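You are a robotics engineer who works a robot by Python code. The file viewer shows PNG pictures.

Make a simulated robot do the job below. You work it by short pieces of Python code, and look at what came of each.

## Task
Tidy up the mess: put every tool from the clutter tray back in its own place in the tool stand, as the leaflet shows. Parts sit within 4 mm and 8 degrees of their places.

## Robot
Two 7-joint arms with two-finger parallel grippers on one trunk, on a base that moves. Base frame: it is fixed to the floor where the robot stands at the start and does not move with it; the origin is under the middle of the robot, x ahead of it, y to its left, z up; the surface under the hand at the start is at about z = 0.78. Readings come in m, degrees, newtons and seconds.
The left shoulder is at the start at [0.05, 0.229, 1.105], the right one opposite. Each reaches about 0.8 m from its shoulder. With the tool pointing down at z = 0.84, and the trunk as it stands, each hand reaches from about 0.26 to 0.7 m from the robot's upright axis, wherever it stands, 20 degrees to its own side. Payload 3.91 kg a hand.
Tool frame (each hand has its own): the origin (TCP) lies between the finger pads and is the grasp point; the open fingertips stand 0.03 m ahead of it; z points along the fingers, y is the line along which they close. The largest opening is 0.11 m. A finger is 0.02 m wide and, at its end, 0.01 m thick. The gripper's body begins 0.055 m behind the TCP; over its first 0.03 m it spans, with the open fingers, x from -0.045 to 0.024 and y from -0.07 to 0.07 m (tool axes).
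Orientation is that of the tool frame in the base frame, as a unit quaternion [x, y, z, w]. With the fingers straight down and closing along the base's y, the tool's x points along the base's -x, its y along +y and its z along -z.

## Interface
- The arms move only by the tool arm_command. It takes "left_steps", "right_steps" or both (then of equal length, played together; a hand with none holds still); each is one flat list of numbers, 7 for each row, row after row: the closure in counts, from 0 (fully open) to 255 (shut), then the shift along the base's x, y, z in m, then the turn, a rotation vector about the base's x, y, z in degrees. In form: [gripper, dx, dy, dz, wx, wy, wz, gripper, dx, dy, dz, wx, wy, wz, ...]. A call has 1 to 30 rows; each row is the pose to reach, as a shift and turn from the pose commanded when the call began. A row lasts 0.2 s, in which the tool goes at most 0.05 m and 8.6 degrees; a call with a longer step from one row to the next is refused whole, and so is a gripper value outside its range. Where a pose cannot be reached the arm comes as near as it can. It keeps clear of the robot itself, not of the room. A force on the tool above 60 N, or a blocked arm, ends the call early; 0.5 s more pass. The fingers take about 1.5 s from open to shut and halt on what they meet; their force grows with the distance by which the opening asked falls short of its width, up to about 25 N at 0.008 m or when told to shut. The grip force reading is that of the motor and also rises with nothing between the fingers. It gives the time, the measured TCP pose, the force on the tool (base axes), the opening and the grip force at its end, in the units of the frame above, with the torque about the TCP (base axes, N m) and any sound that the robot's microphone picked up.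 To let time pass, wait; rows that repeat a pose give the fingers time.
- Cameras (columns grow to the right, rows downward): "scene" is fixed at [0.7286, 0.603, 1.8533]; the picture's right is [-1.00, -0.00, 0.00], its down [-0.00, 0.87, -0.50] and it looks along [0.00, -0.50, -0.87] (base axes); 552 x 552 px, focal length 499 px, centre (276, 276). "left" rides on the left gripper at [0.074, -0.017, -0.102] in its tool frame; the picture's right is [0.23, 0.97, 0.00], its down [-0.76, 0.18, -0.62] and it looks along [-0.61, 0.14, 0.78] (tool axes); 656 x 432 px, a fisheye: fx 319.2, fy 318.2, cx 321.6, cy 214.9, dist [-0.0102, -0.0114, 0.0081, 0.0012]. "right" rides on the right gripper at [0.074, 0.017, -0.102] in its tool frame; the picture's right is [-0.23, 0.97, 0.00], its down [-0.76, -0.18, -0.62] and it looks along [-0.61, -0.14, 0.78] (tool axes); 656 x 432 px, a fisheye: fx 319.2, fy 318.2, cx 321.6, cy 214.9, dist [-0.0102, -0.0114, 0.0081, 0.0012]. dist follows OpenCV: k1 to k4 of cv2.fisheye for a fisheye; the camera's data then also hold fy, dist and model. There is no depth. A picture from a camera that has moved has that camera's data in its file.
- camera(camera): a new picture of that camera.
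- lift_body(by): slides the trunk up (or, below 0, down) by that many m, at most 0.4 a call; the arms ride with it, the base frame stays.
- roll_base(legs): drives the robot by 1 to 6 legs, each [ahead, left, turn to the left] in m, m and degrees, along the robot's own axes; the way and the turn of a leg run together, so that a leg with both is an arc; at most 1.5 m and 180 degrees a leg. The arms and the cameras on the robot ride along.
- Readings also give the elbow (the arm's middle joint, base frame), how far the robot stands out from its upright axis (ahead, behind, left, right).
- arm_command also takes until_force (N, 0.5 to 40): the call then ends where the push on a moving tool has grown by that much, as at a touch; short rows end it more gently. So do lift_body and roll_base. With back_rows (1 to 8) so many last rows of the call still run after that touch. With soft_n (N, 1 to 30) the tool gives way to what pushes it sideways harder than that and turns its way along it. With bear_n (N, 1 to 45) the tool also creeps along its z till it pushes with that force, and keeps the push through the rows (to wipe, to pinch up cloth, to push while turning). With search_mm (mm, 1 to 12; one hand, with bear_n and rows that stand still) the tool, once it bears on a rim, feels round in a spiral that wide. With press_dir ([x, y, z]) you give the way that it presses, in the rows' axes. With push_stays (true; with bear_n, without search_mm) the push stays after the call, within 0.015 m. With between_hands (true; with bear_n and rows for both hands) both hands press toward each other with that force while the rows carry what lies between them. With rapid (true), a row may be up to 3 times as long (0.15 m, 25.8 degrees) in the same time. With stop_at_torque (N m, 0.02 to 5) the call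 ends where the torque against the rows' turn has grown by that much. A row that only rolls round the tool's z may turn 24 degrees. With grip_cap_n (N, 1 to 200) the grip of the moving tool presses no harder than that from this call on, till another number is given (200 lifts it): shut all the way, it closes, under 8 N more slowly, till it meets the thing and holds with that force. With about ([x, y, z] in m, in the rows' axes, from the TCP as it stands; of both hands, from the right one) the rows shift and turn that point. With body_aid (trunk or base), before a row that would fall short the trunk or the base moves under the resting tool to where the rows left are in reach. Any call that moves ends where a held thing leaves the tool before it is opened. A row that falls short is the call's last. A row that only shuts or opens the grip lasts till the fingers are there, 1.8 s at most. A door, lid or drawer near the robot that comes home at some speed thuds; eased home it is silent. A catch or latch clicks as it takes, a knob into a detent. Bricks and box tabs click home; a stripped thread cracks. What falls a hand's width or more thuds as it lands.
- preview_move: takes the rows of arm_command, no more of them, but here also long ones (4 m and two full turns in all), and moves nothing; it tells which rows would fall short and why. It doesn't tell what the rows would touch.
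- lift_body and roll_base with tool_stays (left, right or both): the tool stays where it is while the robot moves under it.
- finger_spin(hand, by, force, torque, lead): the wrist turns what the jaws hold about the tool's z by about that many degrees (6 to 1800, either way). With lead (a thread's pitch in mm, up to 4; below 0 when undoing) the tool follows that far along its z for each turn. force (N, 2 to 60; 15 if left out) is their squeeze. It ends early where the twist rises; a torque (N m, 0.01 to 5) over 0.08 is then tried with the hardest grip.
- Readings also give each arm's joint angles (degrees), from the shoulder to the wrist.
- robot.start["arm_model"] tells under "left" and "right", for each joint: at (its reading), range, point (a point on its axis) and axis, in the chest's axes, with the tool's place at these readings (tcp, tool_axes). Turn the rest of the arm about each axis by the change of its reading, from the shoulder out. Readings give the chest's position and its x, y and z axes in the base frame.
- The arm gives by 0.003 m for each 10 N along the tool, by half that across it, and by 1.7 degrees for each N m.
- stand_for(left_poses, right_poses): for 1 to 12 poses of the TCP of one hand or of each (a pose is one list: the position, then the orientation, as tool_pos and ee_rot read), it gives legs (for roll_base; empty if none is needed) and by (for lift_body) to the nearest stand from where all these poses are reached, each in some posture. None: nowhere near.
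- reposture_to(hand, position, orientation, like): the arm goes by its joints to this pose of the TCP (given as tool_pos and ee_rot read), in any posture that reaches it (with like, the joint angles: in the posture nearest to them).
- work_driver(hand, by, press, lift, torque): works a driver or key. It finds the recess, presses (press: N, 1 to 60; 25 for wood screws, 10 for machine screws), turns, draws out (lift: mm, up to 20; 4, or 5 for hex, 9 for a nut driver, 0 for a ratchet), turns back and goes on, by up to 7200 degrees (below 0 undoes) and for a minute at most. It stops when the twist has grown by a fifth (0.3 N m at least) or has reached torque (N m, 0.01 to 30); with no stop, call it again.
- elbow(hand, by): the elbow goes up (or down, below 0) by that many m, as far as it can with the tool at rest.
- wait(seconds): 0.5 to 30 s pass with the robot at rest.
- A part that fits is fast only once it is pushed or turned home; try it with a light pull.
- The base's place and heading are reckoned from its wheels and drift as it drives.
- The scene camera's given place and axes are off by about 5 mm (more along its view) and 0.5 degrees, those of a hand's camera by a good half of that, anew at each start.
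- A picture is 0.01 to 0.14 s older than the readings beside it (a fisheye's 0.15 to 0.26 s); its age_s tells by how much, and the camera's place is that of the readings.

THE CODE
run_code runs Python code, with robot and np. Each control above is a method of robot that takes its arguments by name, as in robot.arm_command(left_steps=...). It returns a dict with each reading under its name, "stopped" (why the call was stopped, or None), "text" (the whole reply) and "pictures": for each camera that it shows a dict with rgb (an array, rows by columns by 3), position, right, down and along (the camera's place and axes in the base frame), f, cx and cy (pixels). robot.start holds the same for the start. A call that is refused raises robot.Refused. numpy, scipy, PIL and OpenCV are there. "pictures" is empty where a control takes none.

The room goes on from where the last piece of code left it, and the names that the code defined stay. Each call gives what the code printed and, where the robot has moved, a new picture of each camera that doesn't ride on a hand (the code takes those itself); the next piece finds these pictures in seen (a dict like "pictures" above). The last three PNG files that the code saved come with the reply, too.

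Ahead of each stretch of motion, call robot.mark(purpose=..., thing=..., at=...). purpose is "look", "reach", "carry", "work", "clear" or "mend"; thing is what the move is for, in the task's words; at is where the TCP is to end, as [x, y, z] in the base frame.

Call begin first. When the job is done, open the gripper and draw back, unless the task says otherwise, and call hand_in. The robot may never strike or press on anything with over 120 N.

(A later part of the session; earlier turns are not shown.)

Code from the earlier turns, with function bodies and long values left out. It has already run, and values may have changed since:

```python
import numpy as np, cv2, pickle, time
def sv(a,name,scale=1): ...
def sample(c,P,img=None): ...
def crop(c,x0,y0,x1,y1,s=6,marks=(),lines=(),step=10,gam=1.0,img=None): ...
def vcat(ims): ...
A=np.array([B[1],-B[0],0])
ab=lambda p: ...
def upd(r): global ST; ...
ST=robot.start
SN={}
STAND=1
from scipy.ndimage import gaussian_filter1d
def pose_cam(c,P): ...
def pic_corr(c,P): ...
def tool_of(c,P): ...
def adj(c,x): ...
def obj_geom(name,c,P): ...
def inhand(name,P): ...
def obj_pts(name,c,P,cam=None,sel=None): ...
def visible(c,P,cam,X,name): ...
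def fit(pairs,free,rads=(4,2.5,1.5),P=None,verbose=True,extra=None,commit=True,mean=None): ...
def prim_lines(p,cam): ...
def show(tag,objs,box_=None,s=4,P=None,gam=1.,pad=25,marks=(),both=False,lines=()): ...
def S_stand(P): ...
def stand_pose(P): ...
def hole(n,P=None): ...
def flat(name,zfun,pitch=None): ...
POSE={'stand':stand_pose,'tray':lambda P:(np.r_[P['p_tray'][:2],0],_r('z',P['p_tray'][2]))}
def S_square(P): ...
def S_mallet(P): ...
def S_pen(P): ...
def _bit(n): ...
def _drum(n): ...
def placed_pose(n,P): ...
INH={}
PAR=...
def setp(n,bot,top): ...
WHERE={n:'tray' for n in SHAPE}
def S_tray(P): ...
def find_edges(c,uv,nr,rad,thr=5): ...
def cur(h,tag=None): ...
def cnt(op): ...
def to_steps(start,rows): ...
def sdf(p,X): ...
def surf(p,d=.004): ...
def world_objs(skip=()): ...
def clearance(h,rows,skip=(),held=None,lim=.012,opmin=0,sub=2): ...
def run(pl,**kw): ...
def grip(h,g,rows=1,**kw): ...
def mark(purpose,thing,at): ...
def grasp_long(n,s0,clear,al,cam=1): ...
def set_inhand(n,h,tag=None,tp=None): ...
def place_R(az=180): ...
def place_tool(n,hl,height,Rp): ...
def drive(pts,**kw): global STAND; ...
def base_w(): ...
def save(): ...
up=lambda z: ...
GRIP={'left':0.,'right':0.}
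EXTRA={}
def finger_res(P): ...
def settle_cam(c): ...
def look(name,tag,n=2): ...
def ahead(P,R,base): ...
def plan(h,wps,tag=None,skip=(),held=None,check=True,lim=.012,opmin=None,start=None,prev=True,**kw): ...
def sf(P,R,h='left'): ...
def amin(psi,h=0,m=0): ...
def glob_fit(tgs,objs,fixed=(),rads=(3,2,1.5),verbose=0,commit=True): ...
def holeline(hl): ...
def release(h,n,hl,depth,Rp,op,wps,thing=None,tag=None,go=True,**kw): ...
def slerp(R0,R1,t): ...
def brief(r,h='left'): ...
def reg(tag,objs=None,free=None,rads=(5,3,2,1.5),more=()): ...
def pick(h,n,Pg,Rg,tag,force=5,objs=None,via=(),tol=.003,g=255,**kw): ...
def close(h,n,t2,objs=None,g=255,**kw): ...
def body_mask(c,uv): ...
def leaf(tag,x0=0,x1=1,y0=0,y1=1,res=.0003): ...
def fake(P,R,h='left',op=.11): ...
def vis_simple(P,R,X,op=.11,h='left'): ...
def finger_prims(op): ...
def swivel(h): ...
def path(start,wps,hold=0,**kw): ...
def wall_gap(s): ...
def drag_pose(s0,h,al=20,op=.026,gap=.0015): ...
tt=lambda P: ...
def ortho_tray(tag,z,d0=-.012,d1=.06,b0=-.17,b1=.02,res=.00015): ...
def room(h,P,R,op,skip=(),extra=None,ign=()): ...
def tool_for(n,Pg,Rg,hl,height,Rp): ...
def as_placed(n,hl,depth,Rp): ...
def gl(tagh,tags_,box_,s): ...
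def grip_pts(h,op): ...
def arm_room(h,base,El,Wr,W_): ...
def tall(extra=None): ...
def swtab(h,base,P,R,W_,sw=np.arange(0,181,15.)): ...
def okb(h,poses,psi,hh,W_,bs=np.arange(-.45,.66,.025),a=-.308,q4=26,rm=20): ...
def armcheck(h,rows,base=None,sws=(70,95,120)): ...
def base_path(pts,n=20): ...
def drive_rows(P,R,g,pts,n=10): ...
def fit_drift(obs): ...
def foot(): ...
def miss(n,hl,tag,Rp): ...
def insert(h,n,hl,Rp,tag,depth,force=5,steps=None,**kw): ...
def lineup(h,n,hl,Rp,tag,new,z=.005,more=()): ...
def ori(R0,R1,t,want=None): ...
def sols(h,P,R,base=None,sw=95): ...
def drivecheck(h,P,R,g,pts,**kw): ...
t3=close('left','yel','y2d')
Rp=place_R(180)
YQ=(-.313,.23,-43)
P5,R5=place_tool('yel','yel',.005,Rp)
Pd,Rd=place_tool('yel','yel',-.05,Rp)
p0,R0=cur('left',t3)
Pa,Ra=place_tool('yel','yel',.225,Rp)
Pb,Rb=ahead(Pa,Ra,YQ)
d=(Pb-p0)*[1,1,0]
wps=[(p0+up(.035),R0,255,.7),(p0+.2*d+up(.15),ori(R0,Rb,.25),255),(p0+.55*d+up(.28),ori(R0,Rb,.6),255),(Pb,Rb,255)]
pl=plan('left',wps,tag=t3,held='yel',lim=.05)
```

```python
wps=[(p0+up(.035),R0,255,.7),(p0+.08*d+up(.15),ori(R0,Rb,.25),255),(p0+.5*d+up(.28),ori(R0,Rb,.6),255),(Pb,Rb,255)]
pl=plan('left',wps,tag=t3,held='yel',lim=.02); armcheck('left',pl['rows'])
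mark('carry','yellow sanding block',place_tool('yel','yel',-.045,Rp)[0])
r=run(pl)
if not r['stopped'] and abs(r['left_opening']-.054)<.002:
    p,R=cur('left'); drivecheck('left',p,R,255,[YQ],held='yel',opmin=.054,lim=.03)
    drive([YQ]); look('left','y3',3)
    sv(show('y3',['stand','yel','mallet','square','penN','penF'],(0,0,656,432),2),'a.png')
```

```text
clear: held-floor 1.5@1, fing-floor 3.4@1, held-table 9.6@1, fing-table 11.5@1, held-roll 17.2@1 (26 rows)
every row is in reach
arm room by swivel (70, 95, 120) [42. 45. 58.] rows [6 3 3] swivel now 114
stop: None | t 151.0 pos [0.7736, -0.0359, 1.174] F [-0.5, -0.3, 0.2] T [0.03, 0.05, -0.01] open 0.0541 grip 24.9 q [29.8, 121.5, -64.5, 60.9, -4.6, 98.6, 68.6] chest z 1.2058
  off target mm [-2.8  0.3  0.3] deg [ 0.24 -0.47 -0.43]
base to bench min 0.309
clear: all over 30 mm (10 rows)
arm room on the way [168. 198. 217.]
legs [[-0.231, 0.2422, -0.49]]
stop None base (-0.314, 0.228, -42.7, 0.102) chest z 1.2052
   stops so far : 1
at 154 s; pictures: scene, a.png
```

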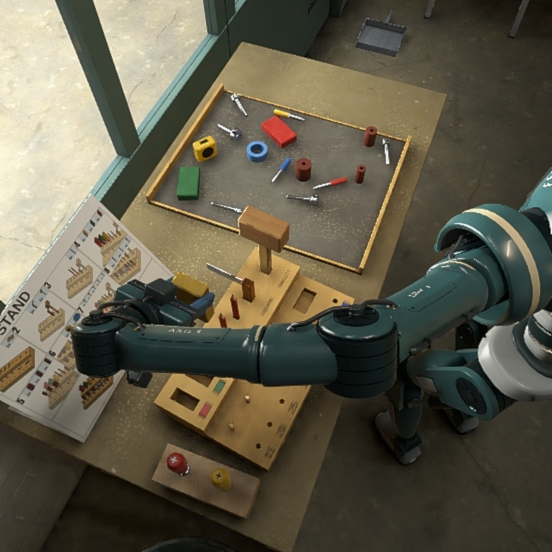

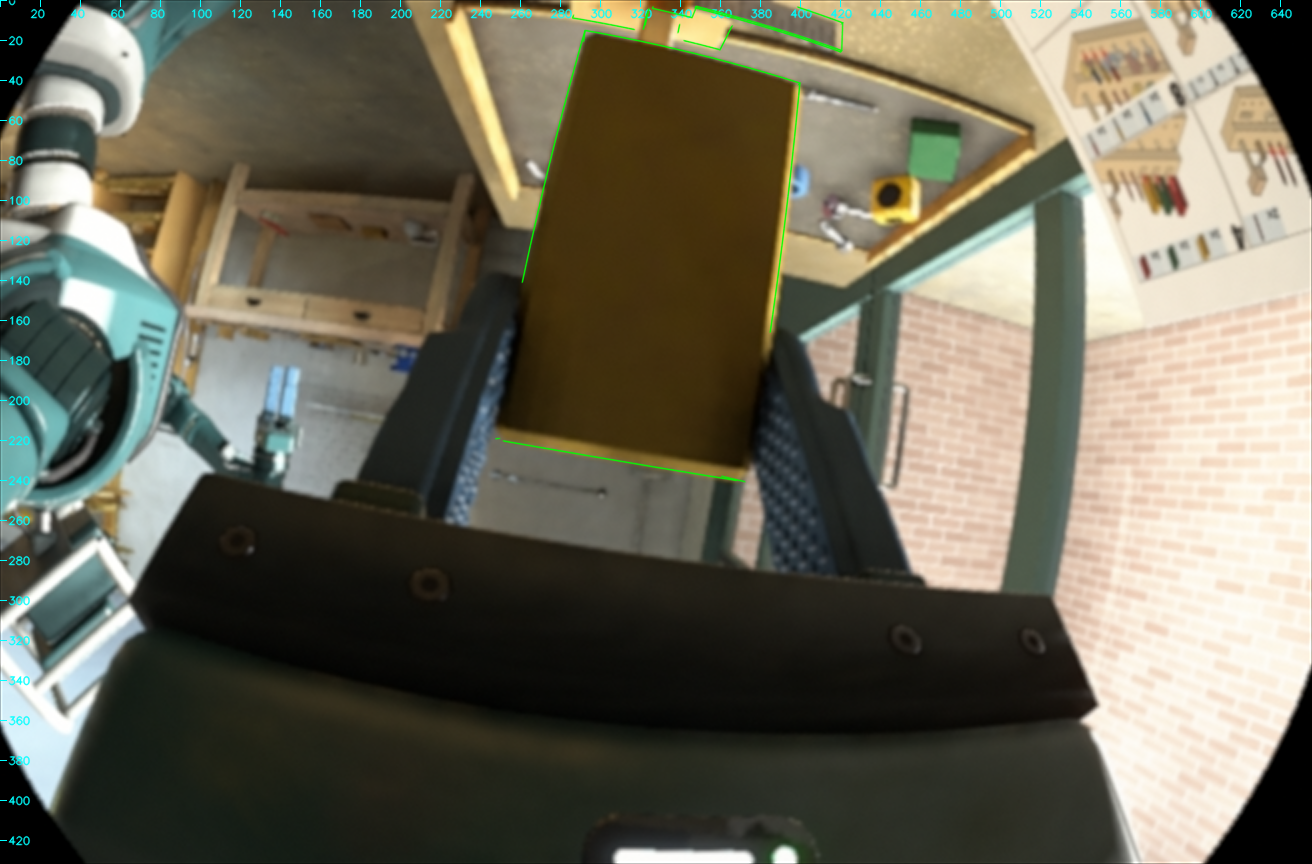

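```python
print(EXTRA.keys())
reg('y3',['square','mallet','grn','tape','tray'],free={'D%d'%STAND:[.01,.01,.02]},rads=(8,5,3,2))
print(base_w()); miss('yel','yel','y3',Rp)
sv(show('y3',['stand','yel','mallet','square','grn','tape','tray'],(200,0,560,140),3.6,both=False),'a.png')
P1,R1=place_tool('yel','yel',.03,Rp)
pl=plan('left',[(P1,R1,255)],tag='y3',held='yel',lim=.04,hold=1); armcheck('left',pl['rows'])
```

```text
dict_keys(['leaflet', 'sdR', 'sdY'])
y3/square n52 0.53; y3/mallet n4 0.32; y3/grn n89 0.40; y3/tape n81 0.67; y3/tray n155 0.23
  D7 [ -7.6 -16.5  -9.3] +- [0.3 0.5 0.7]
(-0.311, 0.23, -42.8, 0.102)
foot - hole (u,v,z) mm [ -2.69  -2.39 224.61] turn deg [0.31 0.23 0.49]
clear: held-stand 30.0@8, held-penF 31.7@8 (9 rows)
every row is in reach
arm room by swivel (70, 95, 120) [ 96. 102. 104.] rows [8 8 8] swivel now 129
at 154 s; pictures: scene, a.png
```

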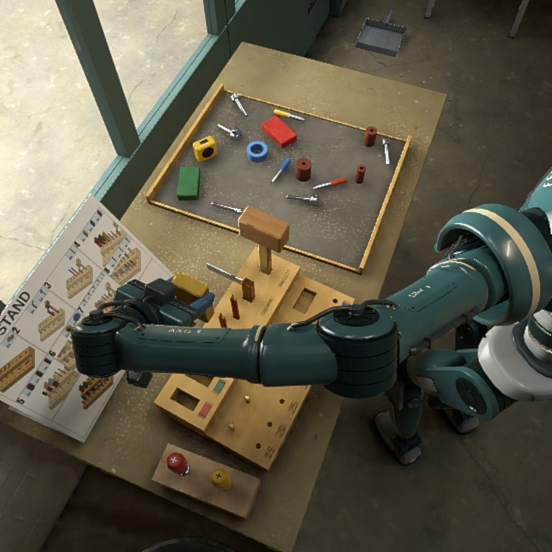

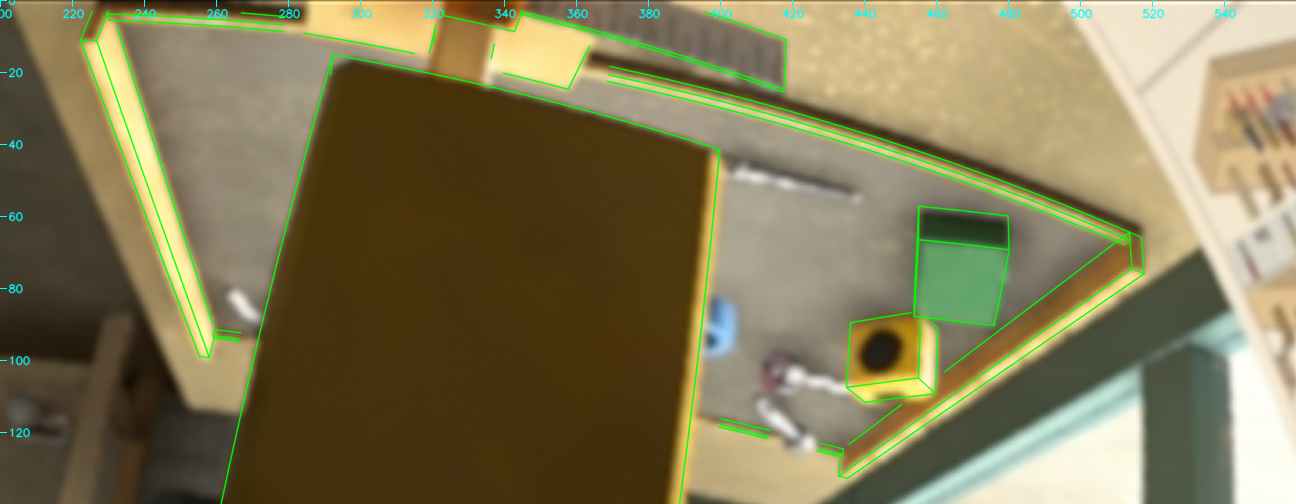

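```python
P1,R1=place_tool('yel','yel',.008,Rp)
pl=plan('left',[(P1+up(.04),R1,255),(P1,R1,255,.5)],tag='y3',held='yel',lim=.04,hold=1)
r=run(pl); look('left','y4',4); reg('y4',['stand','mallet','square','tray'],rads=(6,4,2,1.5)); miss('yel','yel','y4',Rp)
sv(vcat([show('y4',['stand','yel','mallet','square','tray'],(0,0,656,260),2),show('y4',['stand','yel'],(260,0,440,70),7),crop(SN['y4'],260,0,440,70,7,gam=.7)]),'a.png')
```

```text
clear: held-stand 8.0@10, held-penF 31.7@10 (11 rows)
every row is in reach
stop: None | t 156.6 pos [0.8871, 0.272, 0.9563] F [-1.0, -0.3, 0.3] T [0.02, -0.02, -0.02] open 0.0541 grip 24.7 q [33.9, 102.2, -89.9, 57.2, 1.3, 83.0, 47.9] chest z 1.2045
  off target mm [ 0.1 -1.5 -0.4] deg [-0.08 -0.24 -0.07]
y4/stand n177 0.27; y4/mallet n58 0.33; y4/tray n99 0.66
  e_y4 [-1.5  4.4 -1.8  0.6  0.2  2.7] +- [0.3 0.3 0.3 0.8 0.9 0.9]
foot - hole (u,v,z) mm [-2.14 -2.49  6.1 ] turn deg [0.19 0.07 0.04]
at 157 s; pictures: scene, a.png
```

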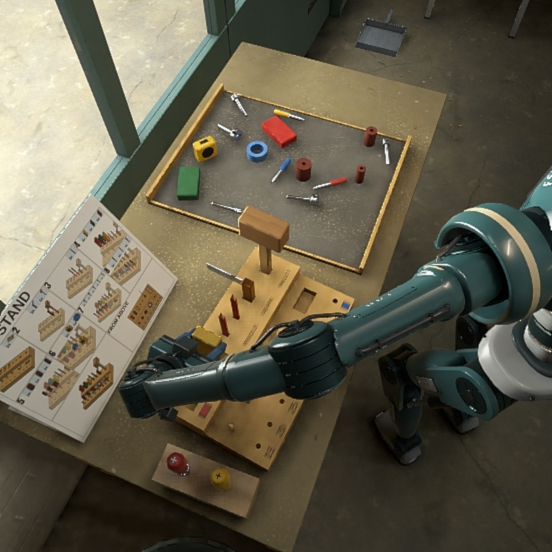

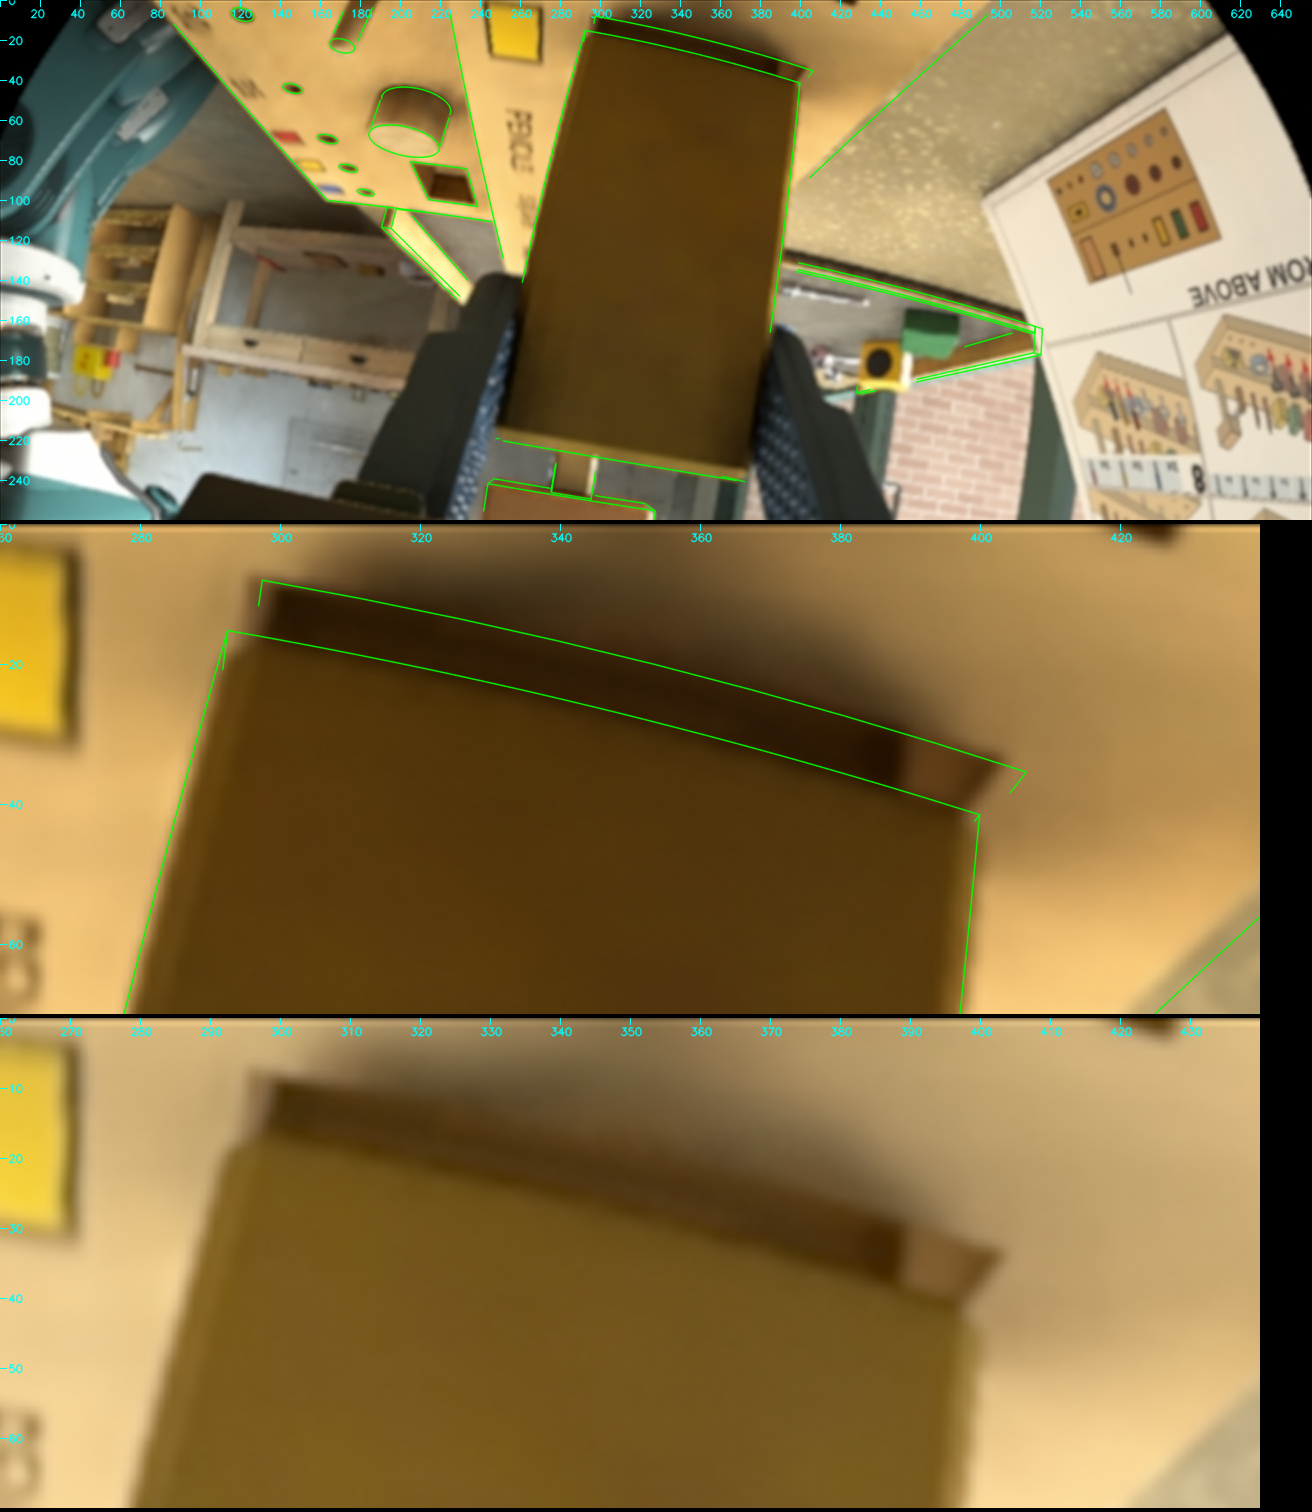

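```python
tags=[]
for t,c in SN.items():
    if 'where' not in c or 'stand' not in c['where']: continue
    try:
        cam=pose_cam(c,PAR); X,Tn,Vi=obj_pts('stand',c,PAR,cam,[10,11,12]); ok=Vi&visible(c,PAR,cam,X,'stand')
        if ok.sum()>10: tags.append(t); print(t,c['name'],c['stand'],ok.sum(),round(np.linalg.norm(cam['position']-hole('yel')),3),'e' if 'e_'+t in PAR else '')
    except Exception as e: print(t,e)
print(list(SN))
```

```text
R0 right 0 72 0.843 e
S0 scene 0 72 1.072 
R1 right 0 53 0.885 e
S1 scene 0 72 1.072 
S2 scene 1 72 1.072 
S3 scene 1 72 1.072 
S4 scene 2 72 1.072 
S5 scene 3 72 1.072 
S6 scene 3 72 1.072 
S7 scene 3 72 1.072 
ma1 left 3 72 0.515 e
S8 scene 3 72 1.072 
ma1d left 3 57 0.506 e
ma1dg left 3 58 0.507 e
S10 scene 3 72 1.072 
S11 scene 3 72 1.072 
S12 scene 3 72 1.072 
S13 scene 3 72 1.072 
S14 scene 4 72 1.072 
S15 scene 4 72 1.072 
S17 scene 4 72 1.072 
S18 scene 4 72 1.072 
S19 scene 5 72 1.072 
S20 scene 5 72 1.072 
S21 scene 5 72 1.072 
['L0', 'R0', 'S0', 'L1', 'R1', 'S1', 'L2', 'R2', 'S2', 'sq1', 'sq2', 'S3', 'R3', 'sq3', 'sq4', 'sq5', 'sq6', 'sq7', 'R4', 'S4', 'sq8', 'S5', 'sq9', 'S6', 'sq10', 'ma0', 'S7', 'ma1', 'S8', 'ma1d', 'ma1dg', 'ma2', 'S9', 'ma3', 'S10', 'ma4', 'S11', 'lf1', 'S12', 'pn1', 'pn1d', 'pn1dg', 'pn2', 'S13', 'pn3', 'sd1', 'pf1', 'S14', 'pf2', 'S15', 'pf3', 'pf4', 'S16', 'pf5', 'S17', 'pf6', 'pf6g', 'pf7', 'S18', 'pf8', 'S19', 'pf9', 'pf10', 'pf11', 'pf12', 'S20', 'pf13', 'y0', 'S21', 'y1', 'y2', 'y2d', 'y2dg', 'y3', 'y4']
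at 157 s; pictures: none, as the robot has not moved
```

```python
import matplotlib; matplotlib.use('Agg')
```

```text
Traceback (most recent call last):
  File "code98", line 1, in <module>
    import matplotlib; matplotlib.use('Agg')
    ^^^^^^^^^^^^^^^^^
ModuleNotFoundError: No module named 'matplotlib'
at 157 s; pictures: none, as the robot has not moved
```

```python
def rect_(tag,cen,e1,e2,w,h,res=.0001,gam=.8,P=None,step=.005,lines=()):
    """picture resampled on a plane: right = e1, up = e2; ticks in mm from cen"""
    c=SN[tag]; cam=dict(pose_cam(c,P or PAR)); W_,H_=int(w/res),int(h/res); jj,ii=np.meshgrid(np.arange(W_)+.5,np.arange(H_)+.5)
    X=cen+(jj-W_/2)[...,None]*res*e1+(H_/2-ii)[...,None]*res*e2; im=(255*np.clip(sample(cam,X)/255,0,1)**gam).astype(np.uint8).copy()
    for k in range(-int(w/2/step),int(w/2/step)+1):
        x=int(W_/2+k*step/res); cv2.line(im,(x,0),(x,8),(0,255,255),1); cv2.putText(im,'%g'%(k*step*1e3),(x-8,20),0,.36,(0,255,255),1,cv2.LINE_AA)
    for k in range(-int(h/2/step),int(h/2/step)+1):
        y=int(H_/2-k*step/res); cv2.line(im,(0,y),(8,y),(0,255,255),1); cv2.putText(im,'%g'%(k*step*1e3),(10,y+4),0,.36,(0,255,255),1,cv2.LINE_AA)
    for l in lines:
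        l=np.asarray(l)-cen; q=np.c_[W_/2+l@e1/res-.5,H_/2-l@e2/res-.5]; cv2.polylines(im,[np.round(q*16).astype(np.int32)],False,(0,255,0),1,cv2.LINE_AA,4)
    return im
Rs=stand_pose(PAR)[1]; U,V=Rs[:,0],Rs[:,1]
def slot(n,w=.0265,h=.0565): return hole(n)+np.array([[-1,-1],[1,-1],[1,1],[-1,1],[-1,-1]])*[w/2,h/2]@np.array([U,V])
im=rect_('y4',hole('yel')-U*.015,V,-U,.13,.07,lines=[slot('yel'),slot('grn')])
sv(im,'a.png')
cam=pose_cam(SN['y4'],PAR); print(Rs.T@(cam['position']-hole('yel')))
for du in (-.012,-.011,-.010):
    vv=np.arange(-.034,.034,.00025); pr=(sample(cam,(hole('yel')+U*du+vv[:,None]*V)[None])[0]/255)**2
    g=gaussian_filter1d(pr.mean(1),1.5,order=1); i=vv<-.02; j=vv>.025
    print(du,vv[i][g[i].argmin()],vv[j][g[j].argmax()])
```

```text
[-0.1446 -0.0187  0.1024]
-0.012 -0.0295 0.02650000000000005
-0.011 -0.029249999999999998 0.02675000000000005
-0.01 -0.029249999999999998 0.02675000000000005
at 157 s; pictures: a.png
```

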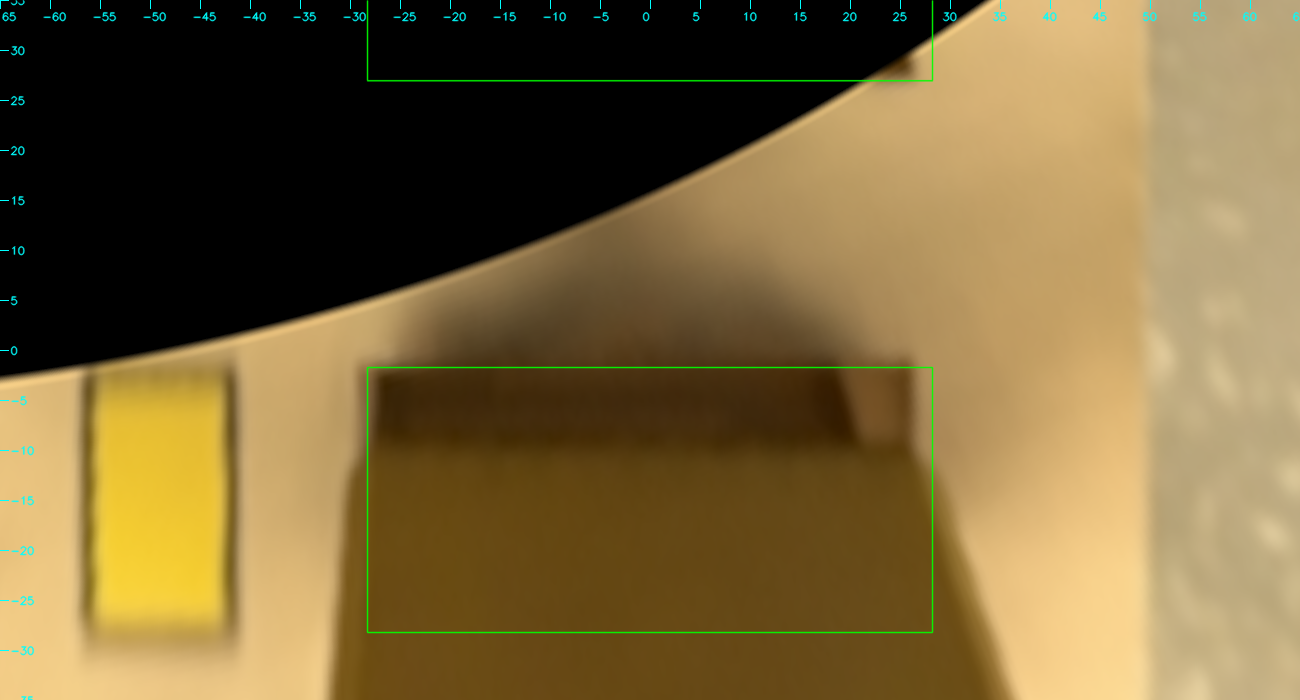

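```python
def rectfit(tag,P):
    return rect_(tag,hole('yel')-U*.0,V,-U,.13,.06,P=P,lines=[slot('yel'),slot('grn'),[hole('yel')+V*.052-U*.1,hole('yel')+V*.052+U*.1]])
ims=[]
for objs,sg in ((['stand'],[.003]*3+[.006]*3),(['stand','mallet'],[.003]*3+[.006]*3)):
    P2=fit([('y4',n) for n in objs],{'e_y4':sg},rads=(6,4,2,1.5),commit=False)
    old=PAR['e_y4']; PAR['e_y4']=P2['e_y4']; miss('yel','yel','y4',Rp); PAR['e_y4']=old; ims.append(rectfit('y4',P2))
sv(vcat(ims),'a.png'); sv(show('y4',['stand','mallet'],(60,0,520,140),3,P=P2),'b.png')
```

```text
y4/stand n183 0.16
  e_y4 [-0.5  5.6 -0.1 -1.  -4.5  1.8] +- [0.4 0.4 0.3 1.6 1.7 1.4]
foot - hole (u,v,z) mm [-3.7  -1.7   7.79] turn deg [ 0.47  0.11 -0.01]
y4/stand n174 0.20; y4/mallet n57 0.24
  e_y4 [-1.8  4.7 -2.6 -1.8  1.8  3.5] +- [0.4 0.3 0.5 1.4 1.3 1.6]
foot - hole (u,v,z) mm [-2.01 -2.91  5.37] turn deg [ 0.17 -0.09  0.09]
at 157 s; pictures: a.png, b.png
```

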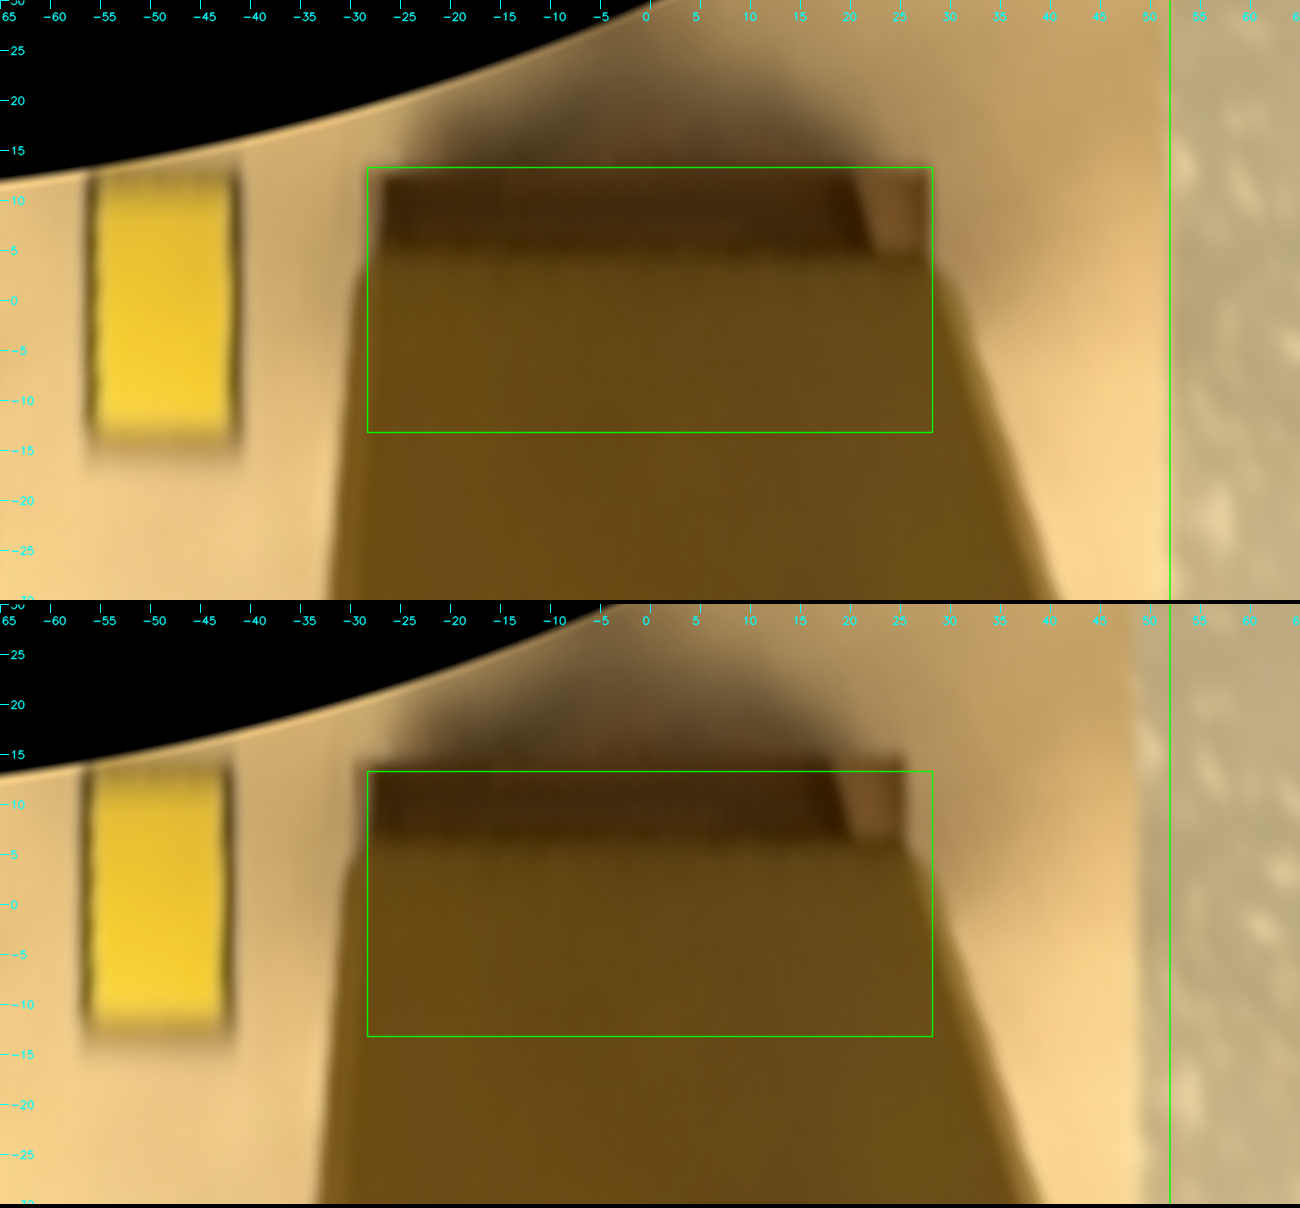

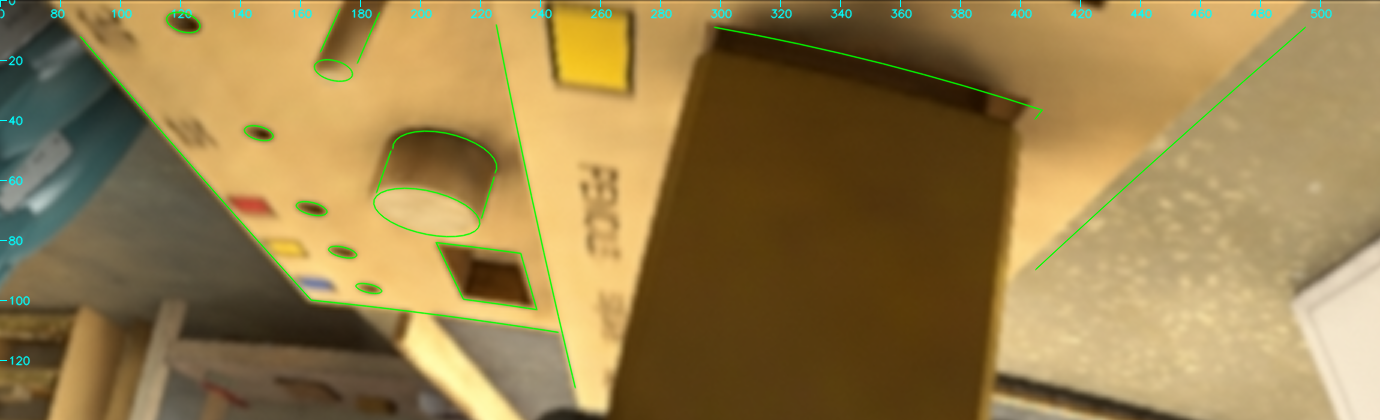

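```python
ES2=[.003]*3+[.005]*3
def regs(tag,rads=(6,4,2,1.5),more=()): return fit([(tag,'stand')]+[(tag,m) for m in more],{'e_'+tag:ES2},rads=rads)
regs('y4')
def lineup(h,n,hl,Rp,tag,new,z=.004,more=()):
    P1,R1=place_tool(n,hl,z,Rp); pl=plan(h,[(P1,R1,GRIP[h],.35)],tag=tag,held=n,blend=2,prev=False,hold=1,lim=.006); run(pl)
    look(h,new,4); PAR['e_'+new]=PAR['e_'+tag].copy(); regs(new,more=more); return miss(n,hl,new,Rp)
dd=lineup('left','yel','yel',Rp,'y4','y5')
sv(vcat([show('y5',['stand','yel'],(260,0,440,70),7),rectfit('y5',PAR)]),'a.png')
if np.abs(dd[:2]).max()<.0008:
    r=insert('left','yel','yel',Rp,'y5',.05)
```

```text
y4/stand n182 0.17
  e_y4 [-0.4  5.6 -0.1 -0.9 -4.2  1.7] +- [0.4 0.4 0.3 1.5 1.7 1.4]
clear: held-stand 4.0@2 (3 rows)
stop: None | t 157.4 pos [0.8873, 0.2683, 0.9524] F [-0.4, -0.5, -0.7] T [0.03, 0.01, 0.01] open 0.0541 grip 25.0 q [33.8, 101.2, -89.5, 56.6, 1.1, 83.0, 48.4] chest z 1.2045
  off target mm [ 0.3 -5.2 -0.3] deg [ 0.1   0.16 -0.11]
y5/stand n183 0.19
  e_y5 [-0.3  6.8  1.1 -1.2 -4.2  2.2] +- [0.4 0.4 0.3 1.5 1.4 1.3]
foot - hole (u,v,z) mm [-1.33 -0.89  5.09] turn deg [ 0.02 -0.09 -0.01]
at 157 s; pictures: scene, a.png
```

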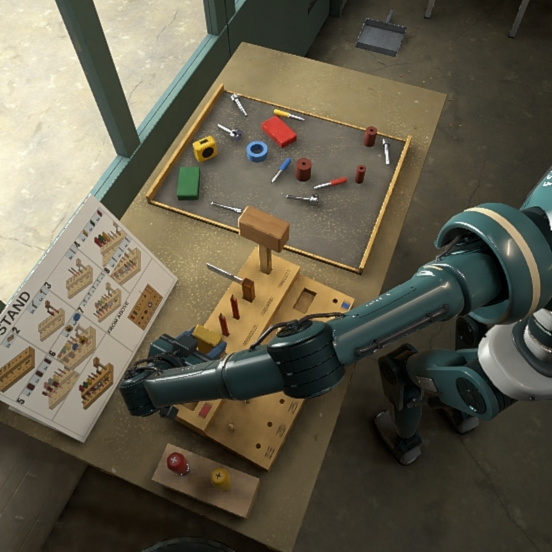

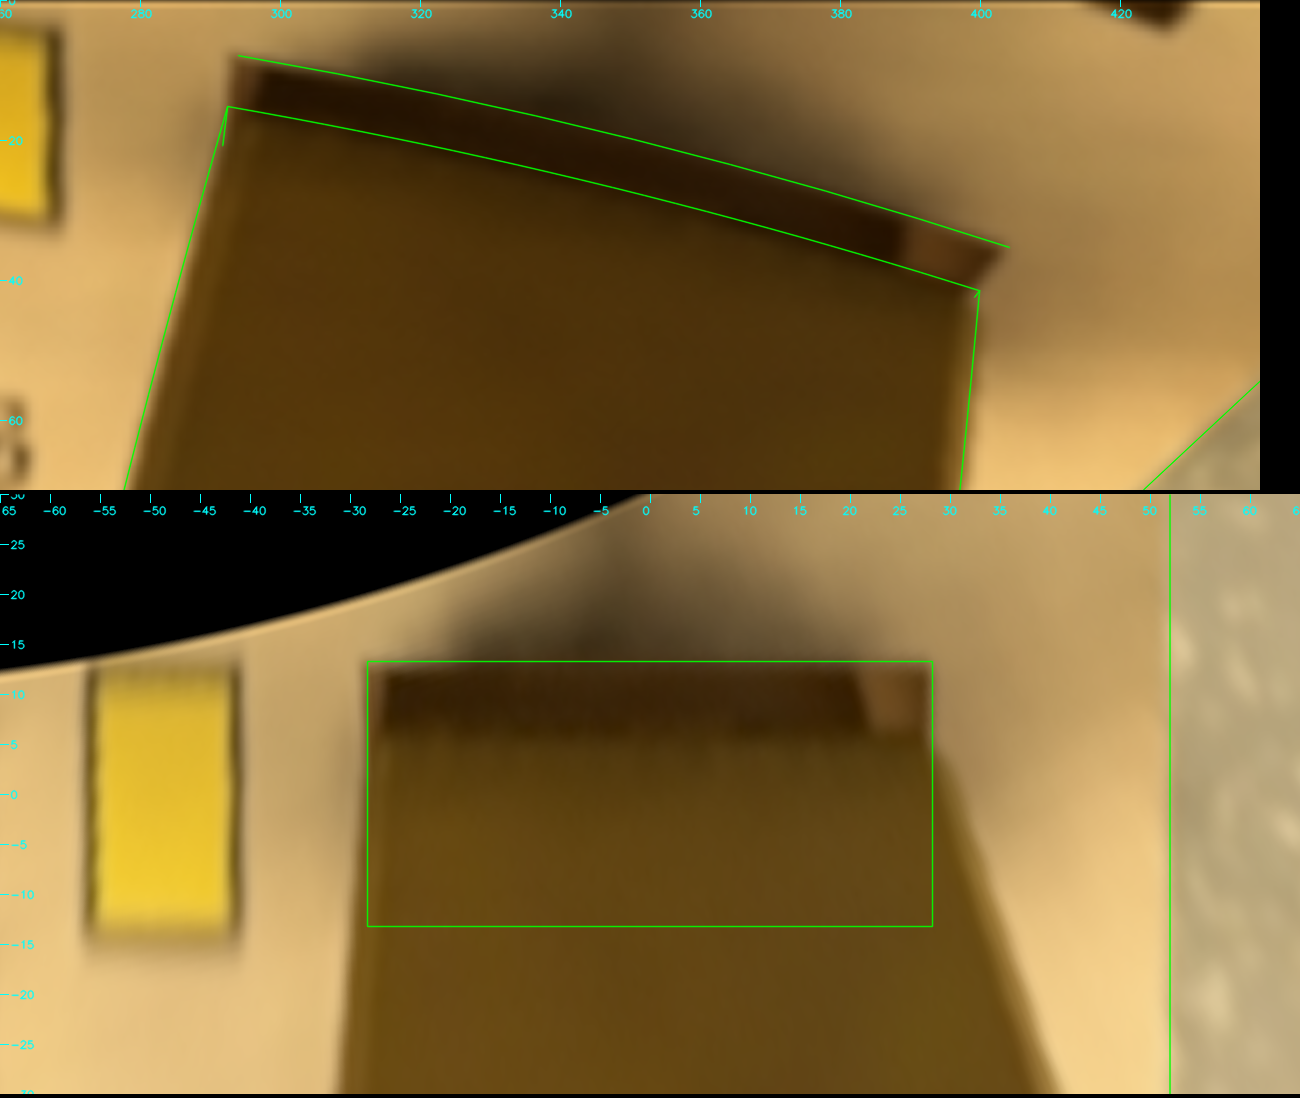

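```python
c=look('left','y6',4); print(c.get('age_s'),ST['time_s'],ST['left_tool_pos']); PAR['e_y6']=PAR['e_y5'].copy(); regs('y6',rads=(3,2,1.5)); dd=miss('yel','yel','y6',Rp)
```

```text
0.192 157.4 [0.8873, 0.2683, 0.9524]
y6/stand n184 0.18
  e_y6 [-0.3  6.8  1.1 -1.2 -4.2  2.2] +- [0.4 0.4 0.3 1.5 1.5 1.4]
foot - hole (u,v,z) mm [-1.33 -0.88  5.09] turn deg [ 0.02 -0.09 -0.01]
at 157 s; pictures: none, as the robot has not moved
```

```python
upd(robot.wait(seconds=.5)); print(ST['left_tool_pos'])
c=look('left','y6',4); PAR['e_y6']=PAR['e_y5'].copy(); regs('y6',rads=(4,2,1.5)); dd=miss('yel','yel','y6',Rp)
if np.abs(dd[:2]).max()<.0015:
    r=insert('left','yel','yel',Rp,'y6',.05)
    look('left','y7',3); sv(show('y7',['stand','yel'],(0,0,656,300),2),'a.png')
```

```text
[0.8873, 0.2682, 0.9524]
y6/stand n184 0.16
  e_y6 [-0.3  5.7  0.7 -1.1 -4.5  2.3] +- [0.3 0.4 0.3 1.5 1.4 1.3]
foot - hole (u,v,z) mm [-0.31 -0.37  4.64] turn deg [ 0.04 -0.09 -0.01]
clear: all over 8 mm (7 rows)
stop: stopped in row 5 (left hand): the force on the tool changed by as much as was asked; the c | t 159.4 pos [0.8883, 0.2672, 0.947] F [-0.1, 0.4, 0.2] T [0.0, 0.13, 0.03] open 0.0541 grip 25.2 q [33.5, 100.2, -89.8, 55.6, 1.3, 83.2, 48.1] chest z 1.2045
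  off target mm [ 1.3 -6.3 51.3] deg [ 0.17  0.45 -0.24]
foot height mm -1.7
at 159 s; pictures: scene, a.png
```

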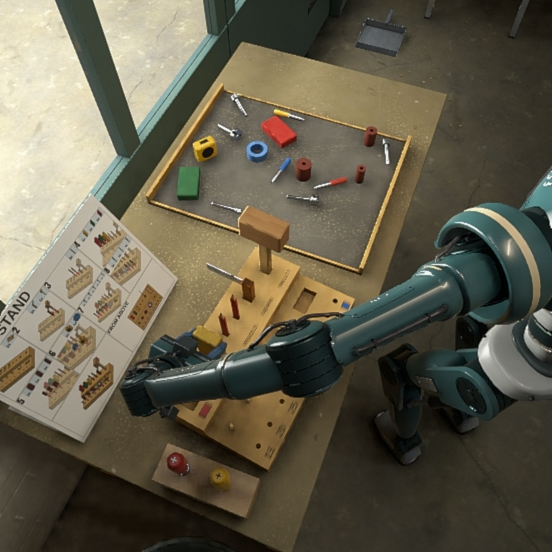

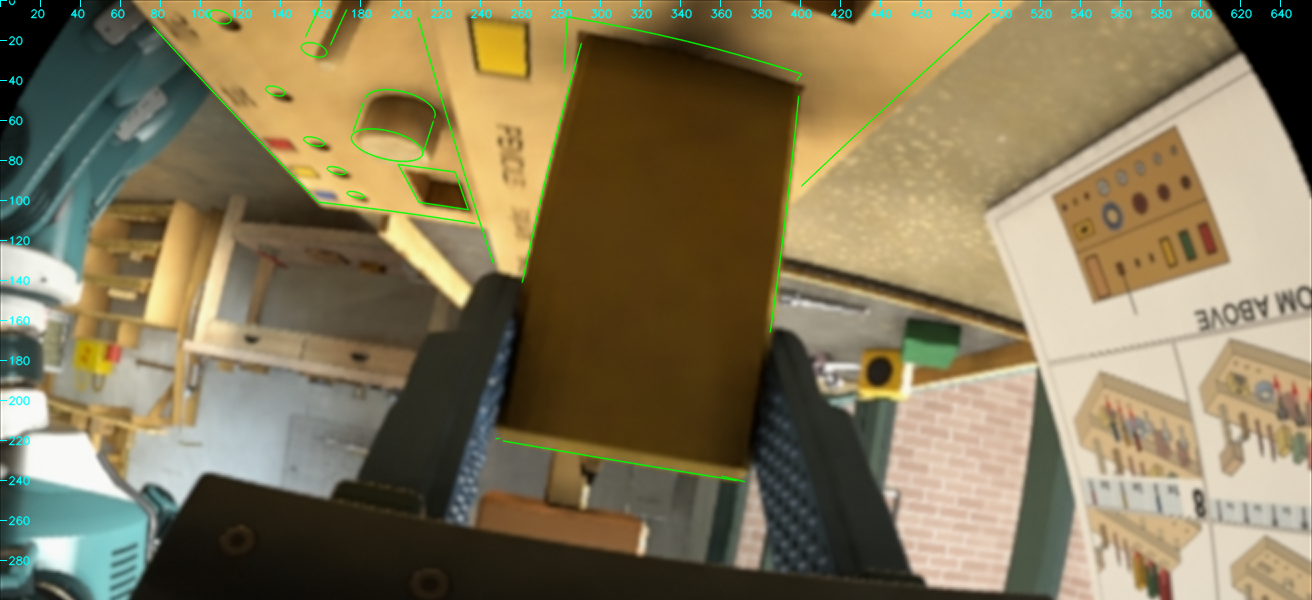

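```python
print(r['text'][:1500])
upd(robot.wait(seconds=.5)); brief(ST)
c=look('left','y7',4); PAR['e_y7']=PAR['e_y6'].copy(); regs('y7',rads=(5,3,2,1.5)); dd=miss('yel','yel','y7',Rp)
sv(vcat([show('y7',['stand','yel'],(260,0,440,70),7),crop(SN['y7'],260,0,440,70,7,gam=.6),crop(SN['y6'],260,0,440,70,7,gam=.6)]),'a.png')
```

```text
time_s: 159.4
left_tool_pos: [0.8883, 0.2672, 0.947]
left_ee_rot: [0.771, 0.474, -0.365, 0.219]
left_force: [-0.1, 0.4, 0.2]
left_torque: [0.0, 0.13, 0.03]
left_opening: 0.0541
left_grip_force: 25.2
left_joint angles: [33.5, 100.2, -89.8, 55.6, 1.3, 83.2, 48.1]
left_elbow: [0.7063, 0.3967, 1.2334]
right_tool_pos: [0.0892, -0.288, 1.1736]
right_ee_rot: [0.526, 0.85, 0.0, 0.0]
right_force: [0.0, -0.1, -0.1]
right_torque: [-0.02, 0.0, 0.01]
right_opening: 0.1099
right_grip_force: 0.1
right_joint angles: [97.2, 68.5, -67.4, 114.1, 105.6, -115.3, 49.6]
right_elbow: [-0.1701, -0.2046, 1.2317]
left joints allow a turn about the tool's z of: [230.0, -130.0]
trunk travel left (down, up): [-0.425, 0.078]
robot x, y, heading: [0.2075, 0.1843, -63.4]
stands out: [0.416, 0.295, 0.811, 0.578]
chest position: [0.2103, 0.1833, 1.2045]
chest axes: [[0.4474, -0.8943, 0.0], [0.8943, 0.4474, 0.0], [0.0, 0.0, 1.0]]
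stops so far: 1
stopped in row 5 (left hand): the force on the tool changed by as much as was asked; the commanded pose now lies on the row's line, as far along as the tool got
stop: None | t 159.9 pos [0.8885, 0.2671, 0.947] F [-1.5, -0.2, -1.2] T [0.03, 0.09, 0.01] open 0.0541 grip 24.6 q [33.5, 100.1, -89.8, 55.4, 1.3, 83.4, 48.2] chest z 1.2045
y7/stand n184 0.16
  e_y7 [-1.2  6.4  0.5 -0.3 -4.5  2.2] +- [0.3 0.4 0.3 1.5 1.3 1.3]
foot - hole (u,v,z) mm [ 0.13 -0.39 -1.08] turn deg [-0.31 -0.15 -0.09]
at 160 s; pictures: scene, a.png
```

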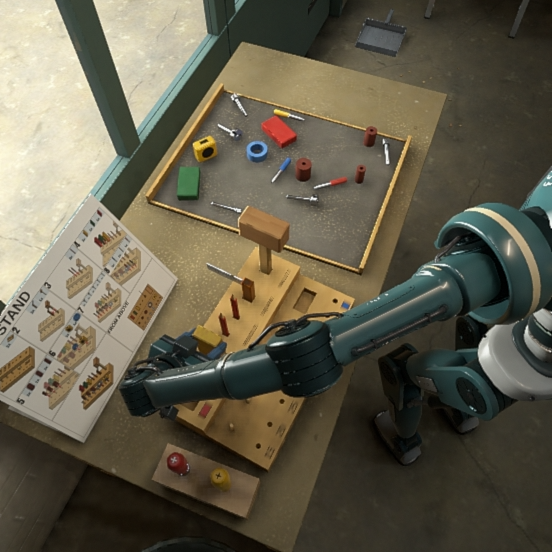

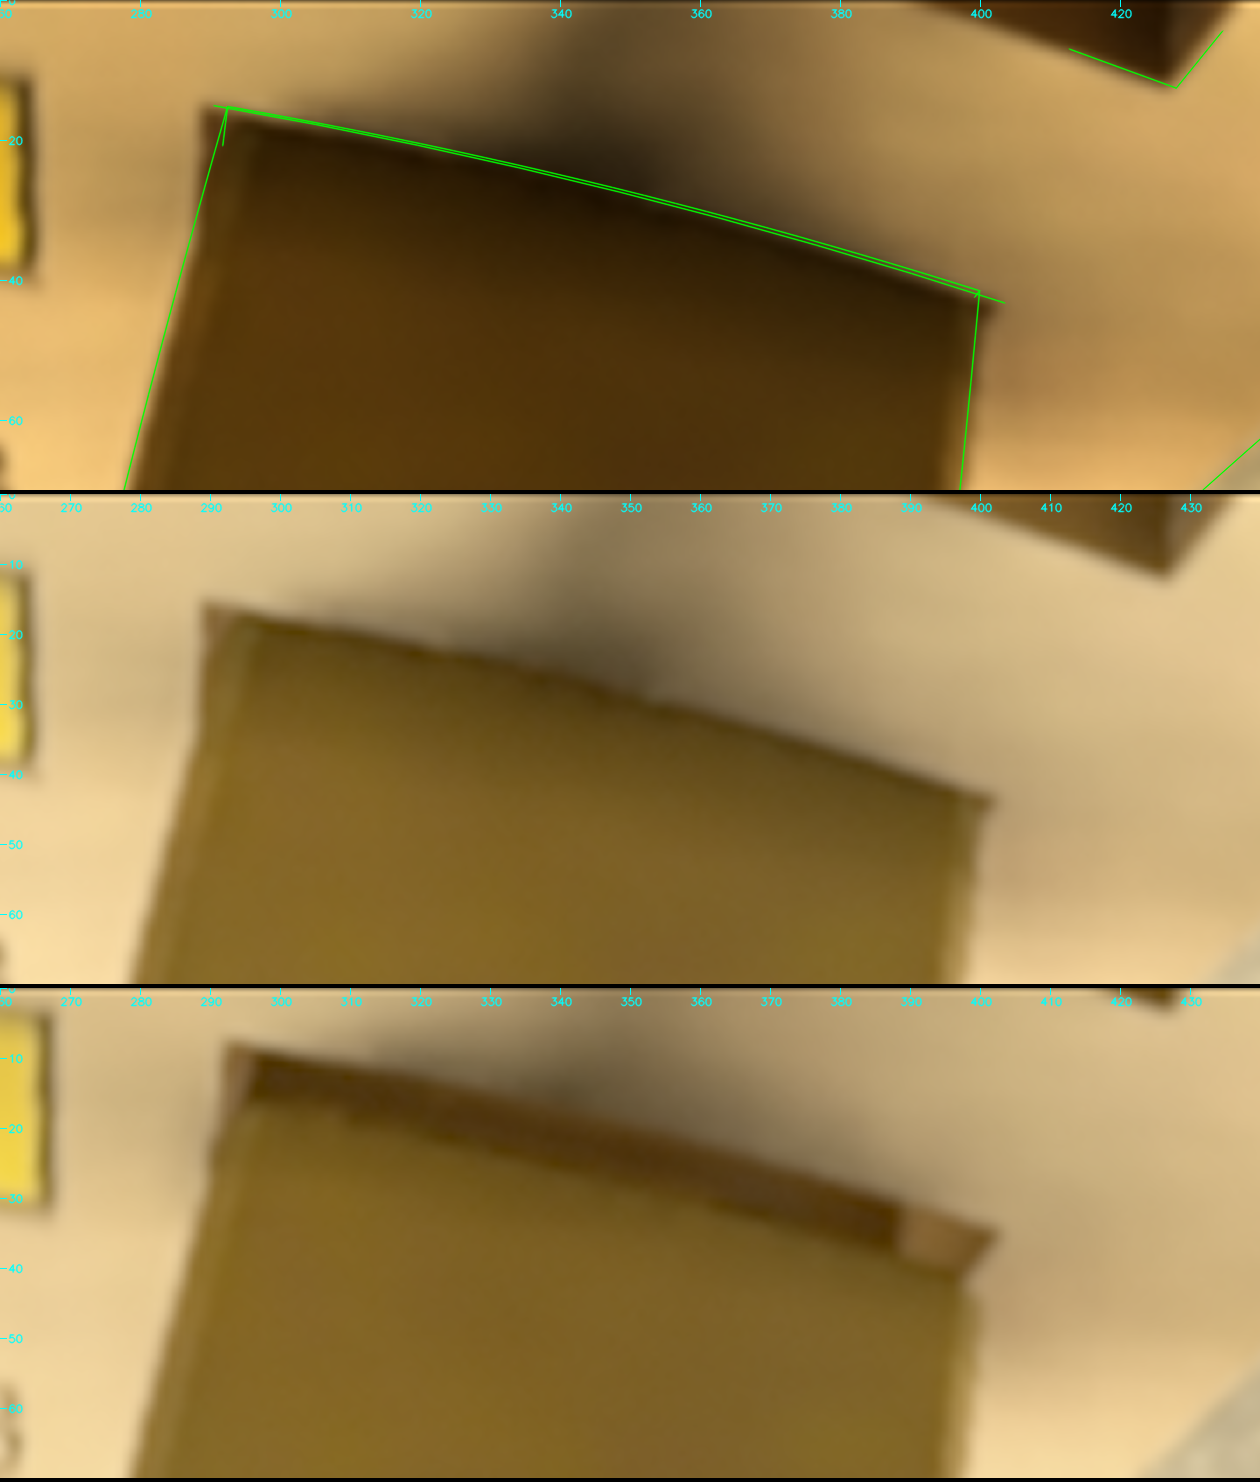

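```python
def insert(h,n,hl,Rp,tag,depth,force=6,steps=None,off=(0,0,0),**kw):
    s=cur(h,tag)+(GRIP[h],); h0=(s[0]+s[1]@inhand(n,PAR)[0]-hole(hl))[2]
    if steps is None:
        a=list(np.linspace(h0,0,max(int(np.ceil(h0/.003)),2)+1)[1:]) if h0>0 else []; steps=[z for z in a+[-.002,-.005]+list(np.arange(-.010,-depth+.006,-.005)) if z<h0]; steps+=list(np.arange(steps[-1]-.003,-depth-.0046,-.002))
    rows=[place_tool(n,hl,z,Rp)+(GRIP[h],) for z in steps]; rows=[(P+np.asarray(off),R,g) for P,R,g in rows]; clearance(h,rows[::3]+rows[-1:],lim=.008,opmin=ST[h+'_opening'],sub=1)
    r=run(dict(h=h,rows=rows,start=s),until_force=force,**kw); p,R=cur(h); r['foot']=(p+R@inhand(n,PAR)[0]-hole(hl))[2]; print('foot height mm',round(r['foot']*1e3,1)); return r
r=insert('left','yel','yel',Rp,'y7',.05,force=8,off=-V*.0009)
look('left','y8',3); PAR['e_y8']=PAR['e_y7'].copy(); regs('y8'); miss('yel','yel','y8',Rp); sv(show('y8',['stand','yel'],(0,0,656,300),2),'a.png')
```

```text
clear: all over 8 mm (6 rows)
stop: stopped in row 11 (left hand): the force on the tool changed by as much as was asked; the  | t 162.7 pos [0.8885, 0.267, 0.9089] F [-0.5, -1.6, 3.7] T [-0.17, 0.04, -0.02] open 0.0541 grip 24.8 q [31.8, 95.0, -93.9, 51.2, 6.1, 82.3, 43.6] chest z 1.2045
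  off target mm [ 2.3 -6.9 13.2] deg [-0.12  0.21  0.09]
foot height mm -39.7
y8/stand n215 0.29
  e_y8 [-1.1  6.1  0.6 -0.8 -0.9 -0.6] +- [0.1 0.2 0.1 1.1 0.8 1.1]
foot - hole (u,v,z) mm [  0.57   0.04 -38.87] turn deg [-0.   -0.29  0.1 ]
at 163 s; pictures: scene, a.png
```

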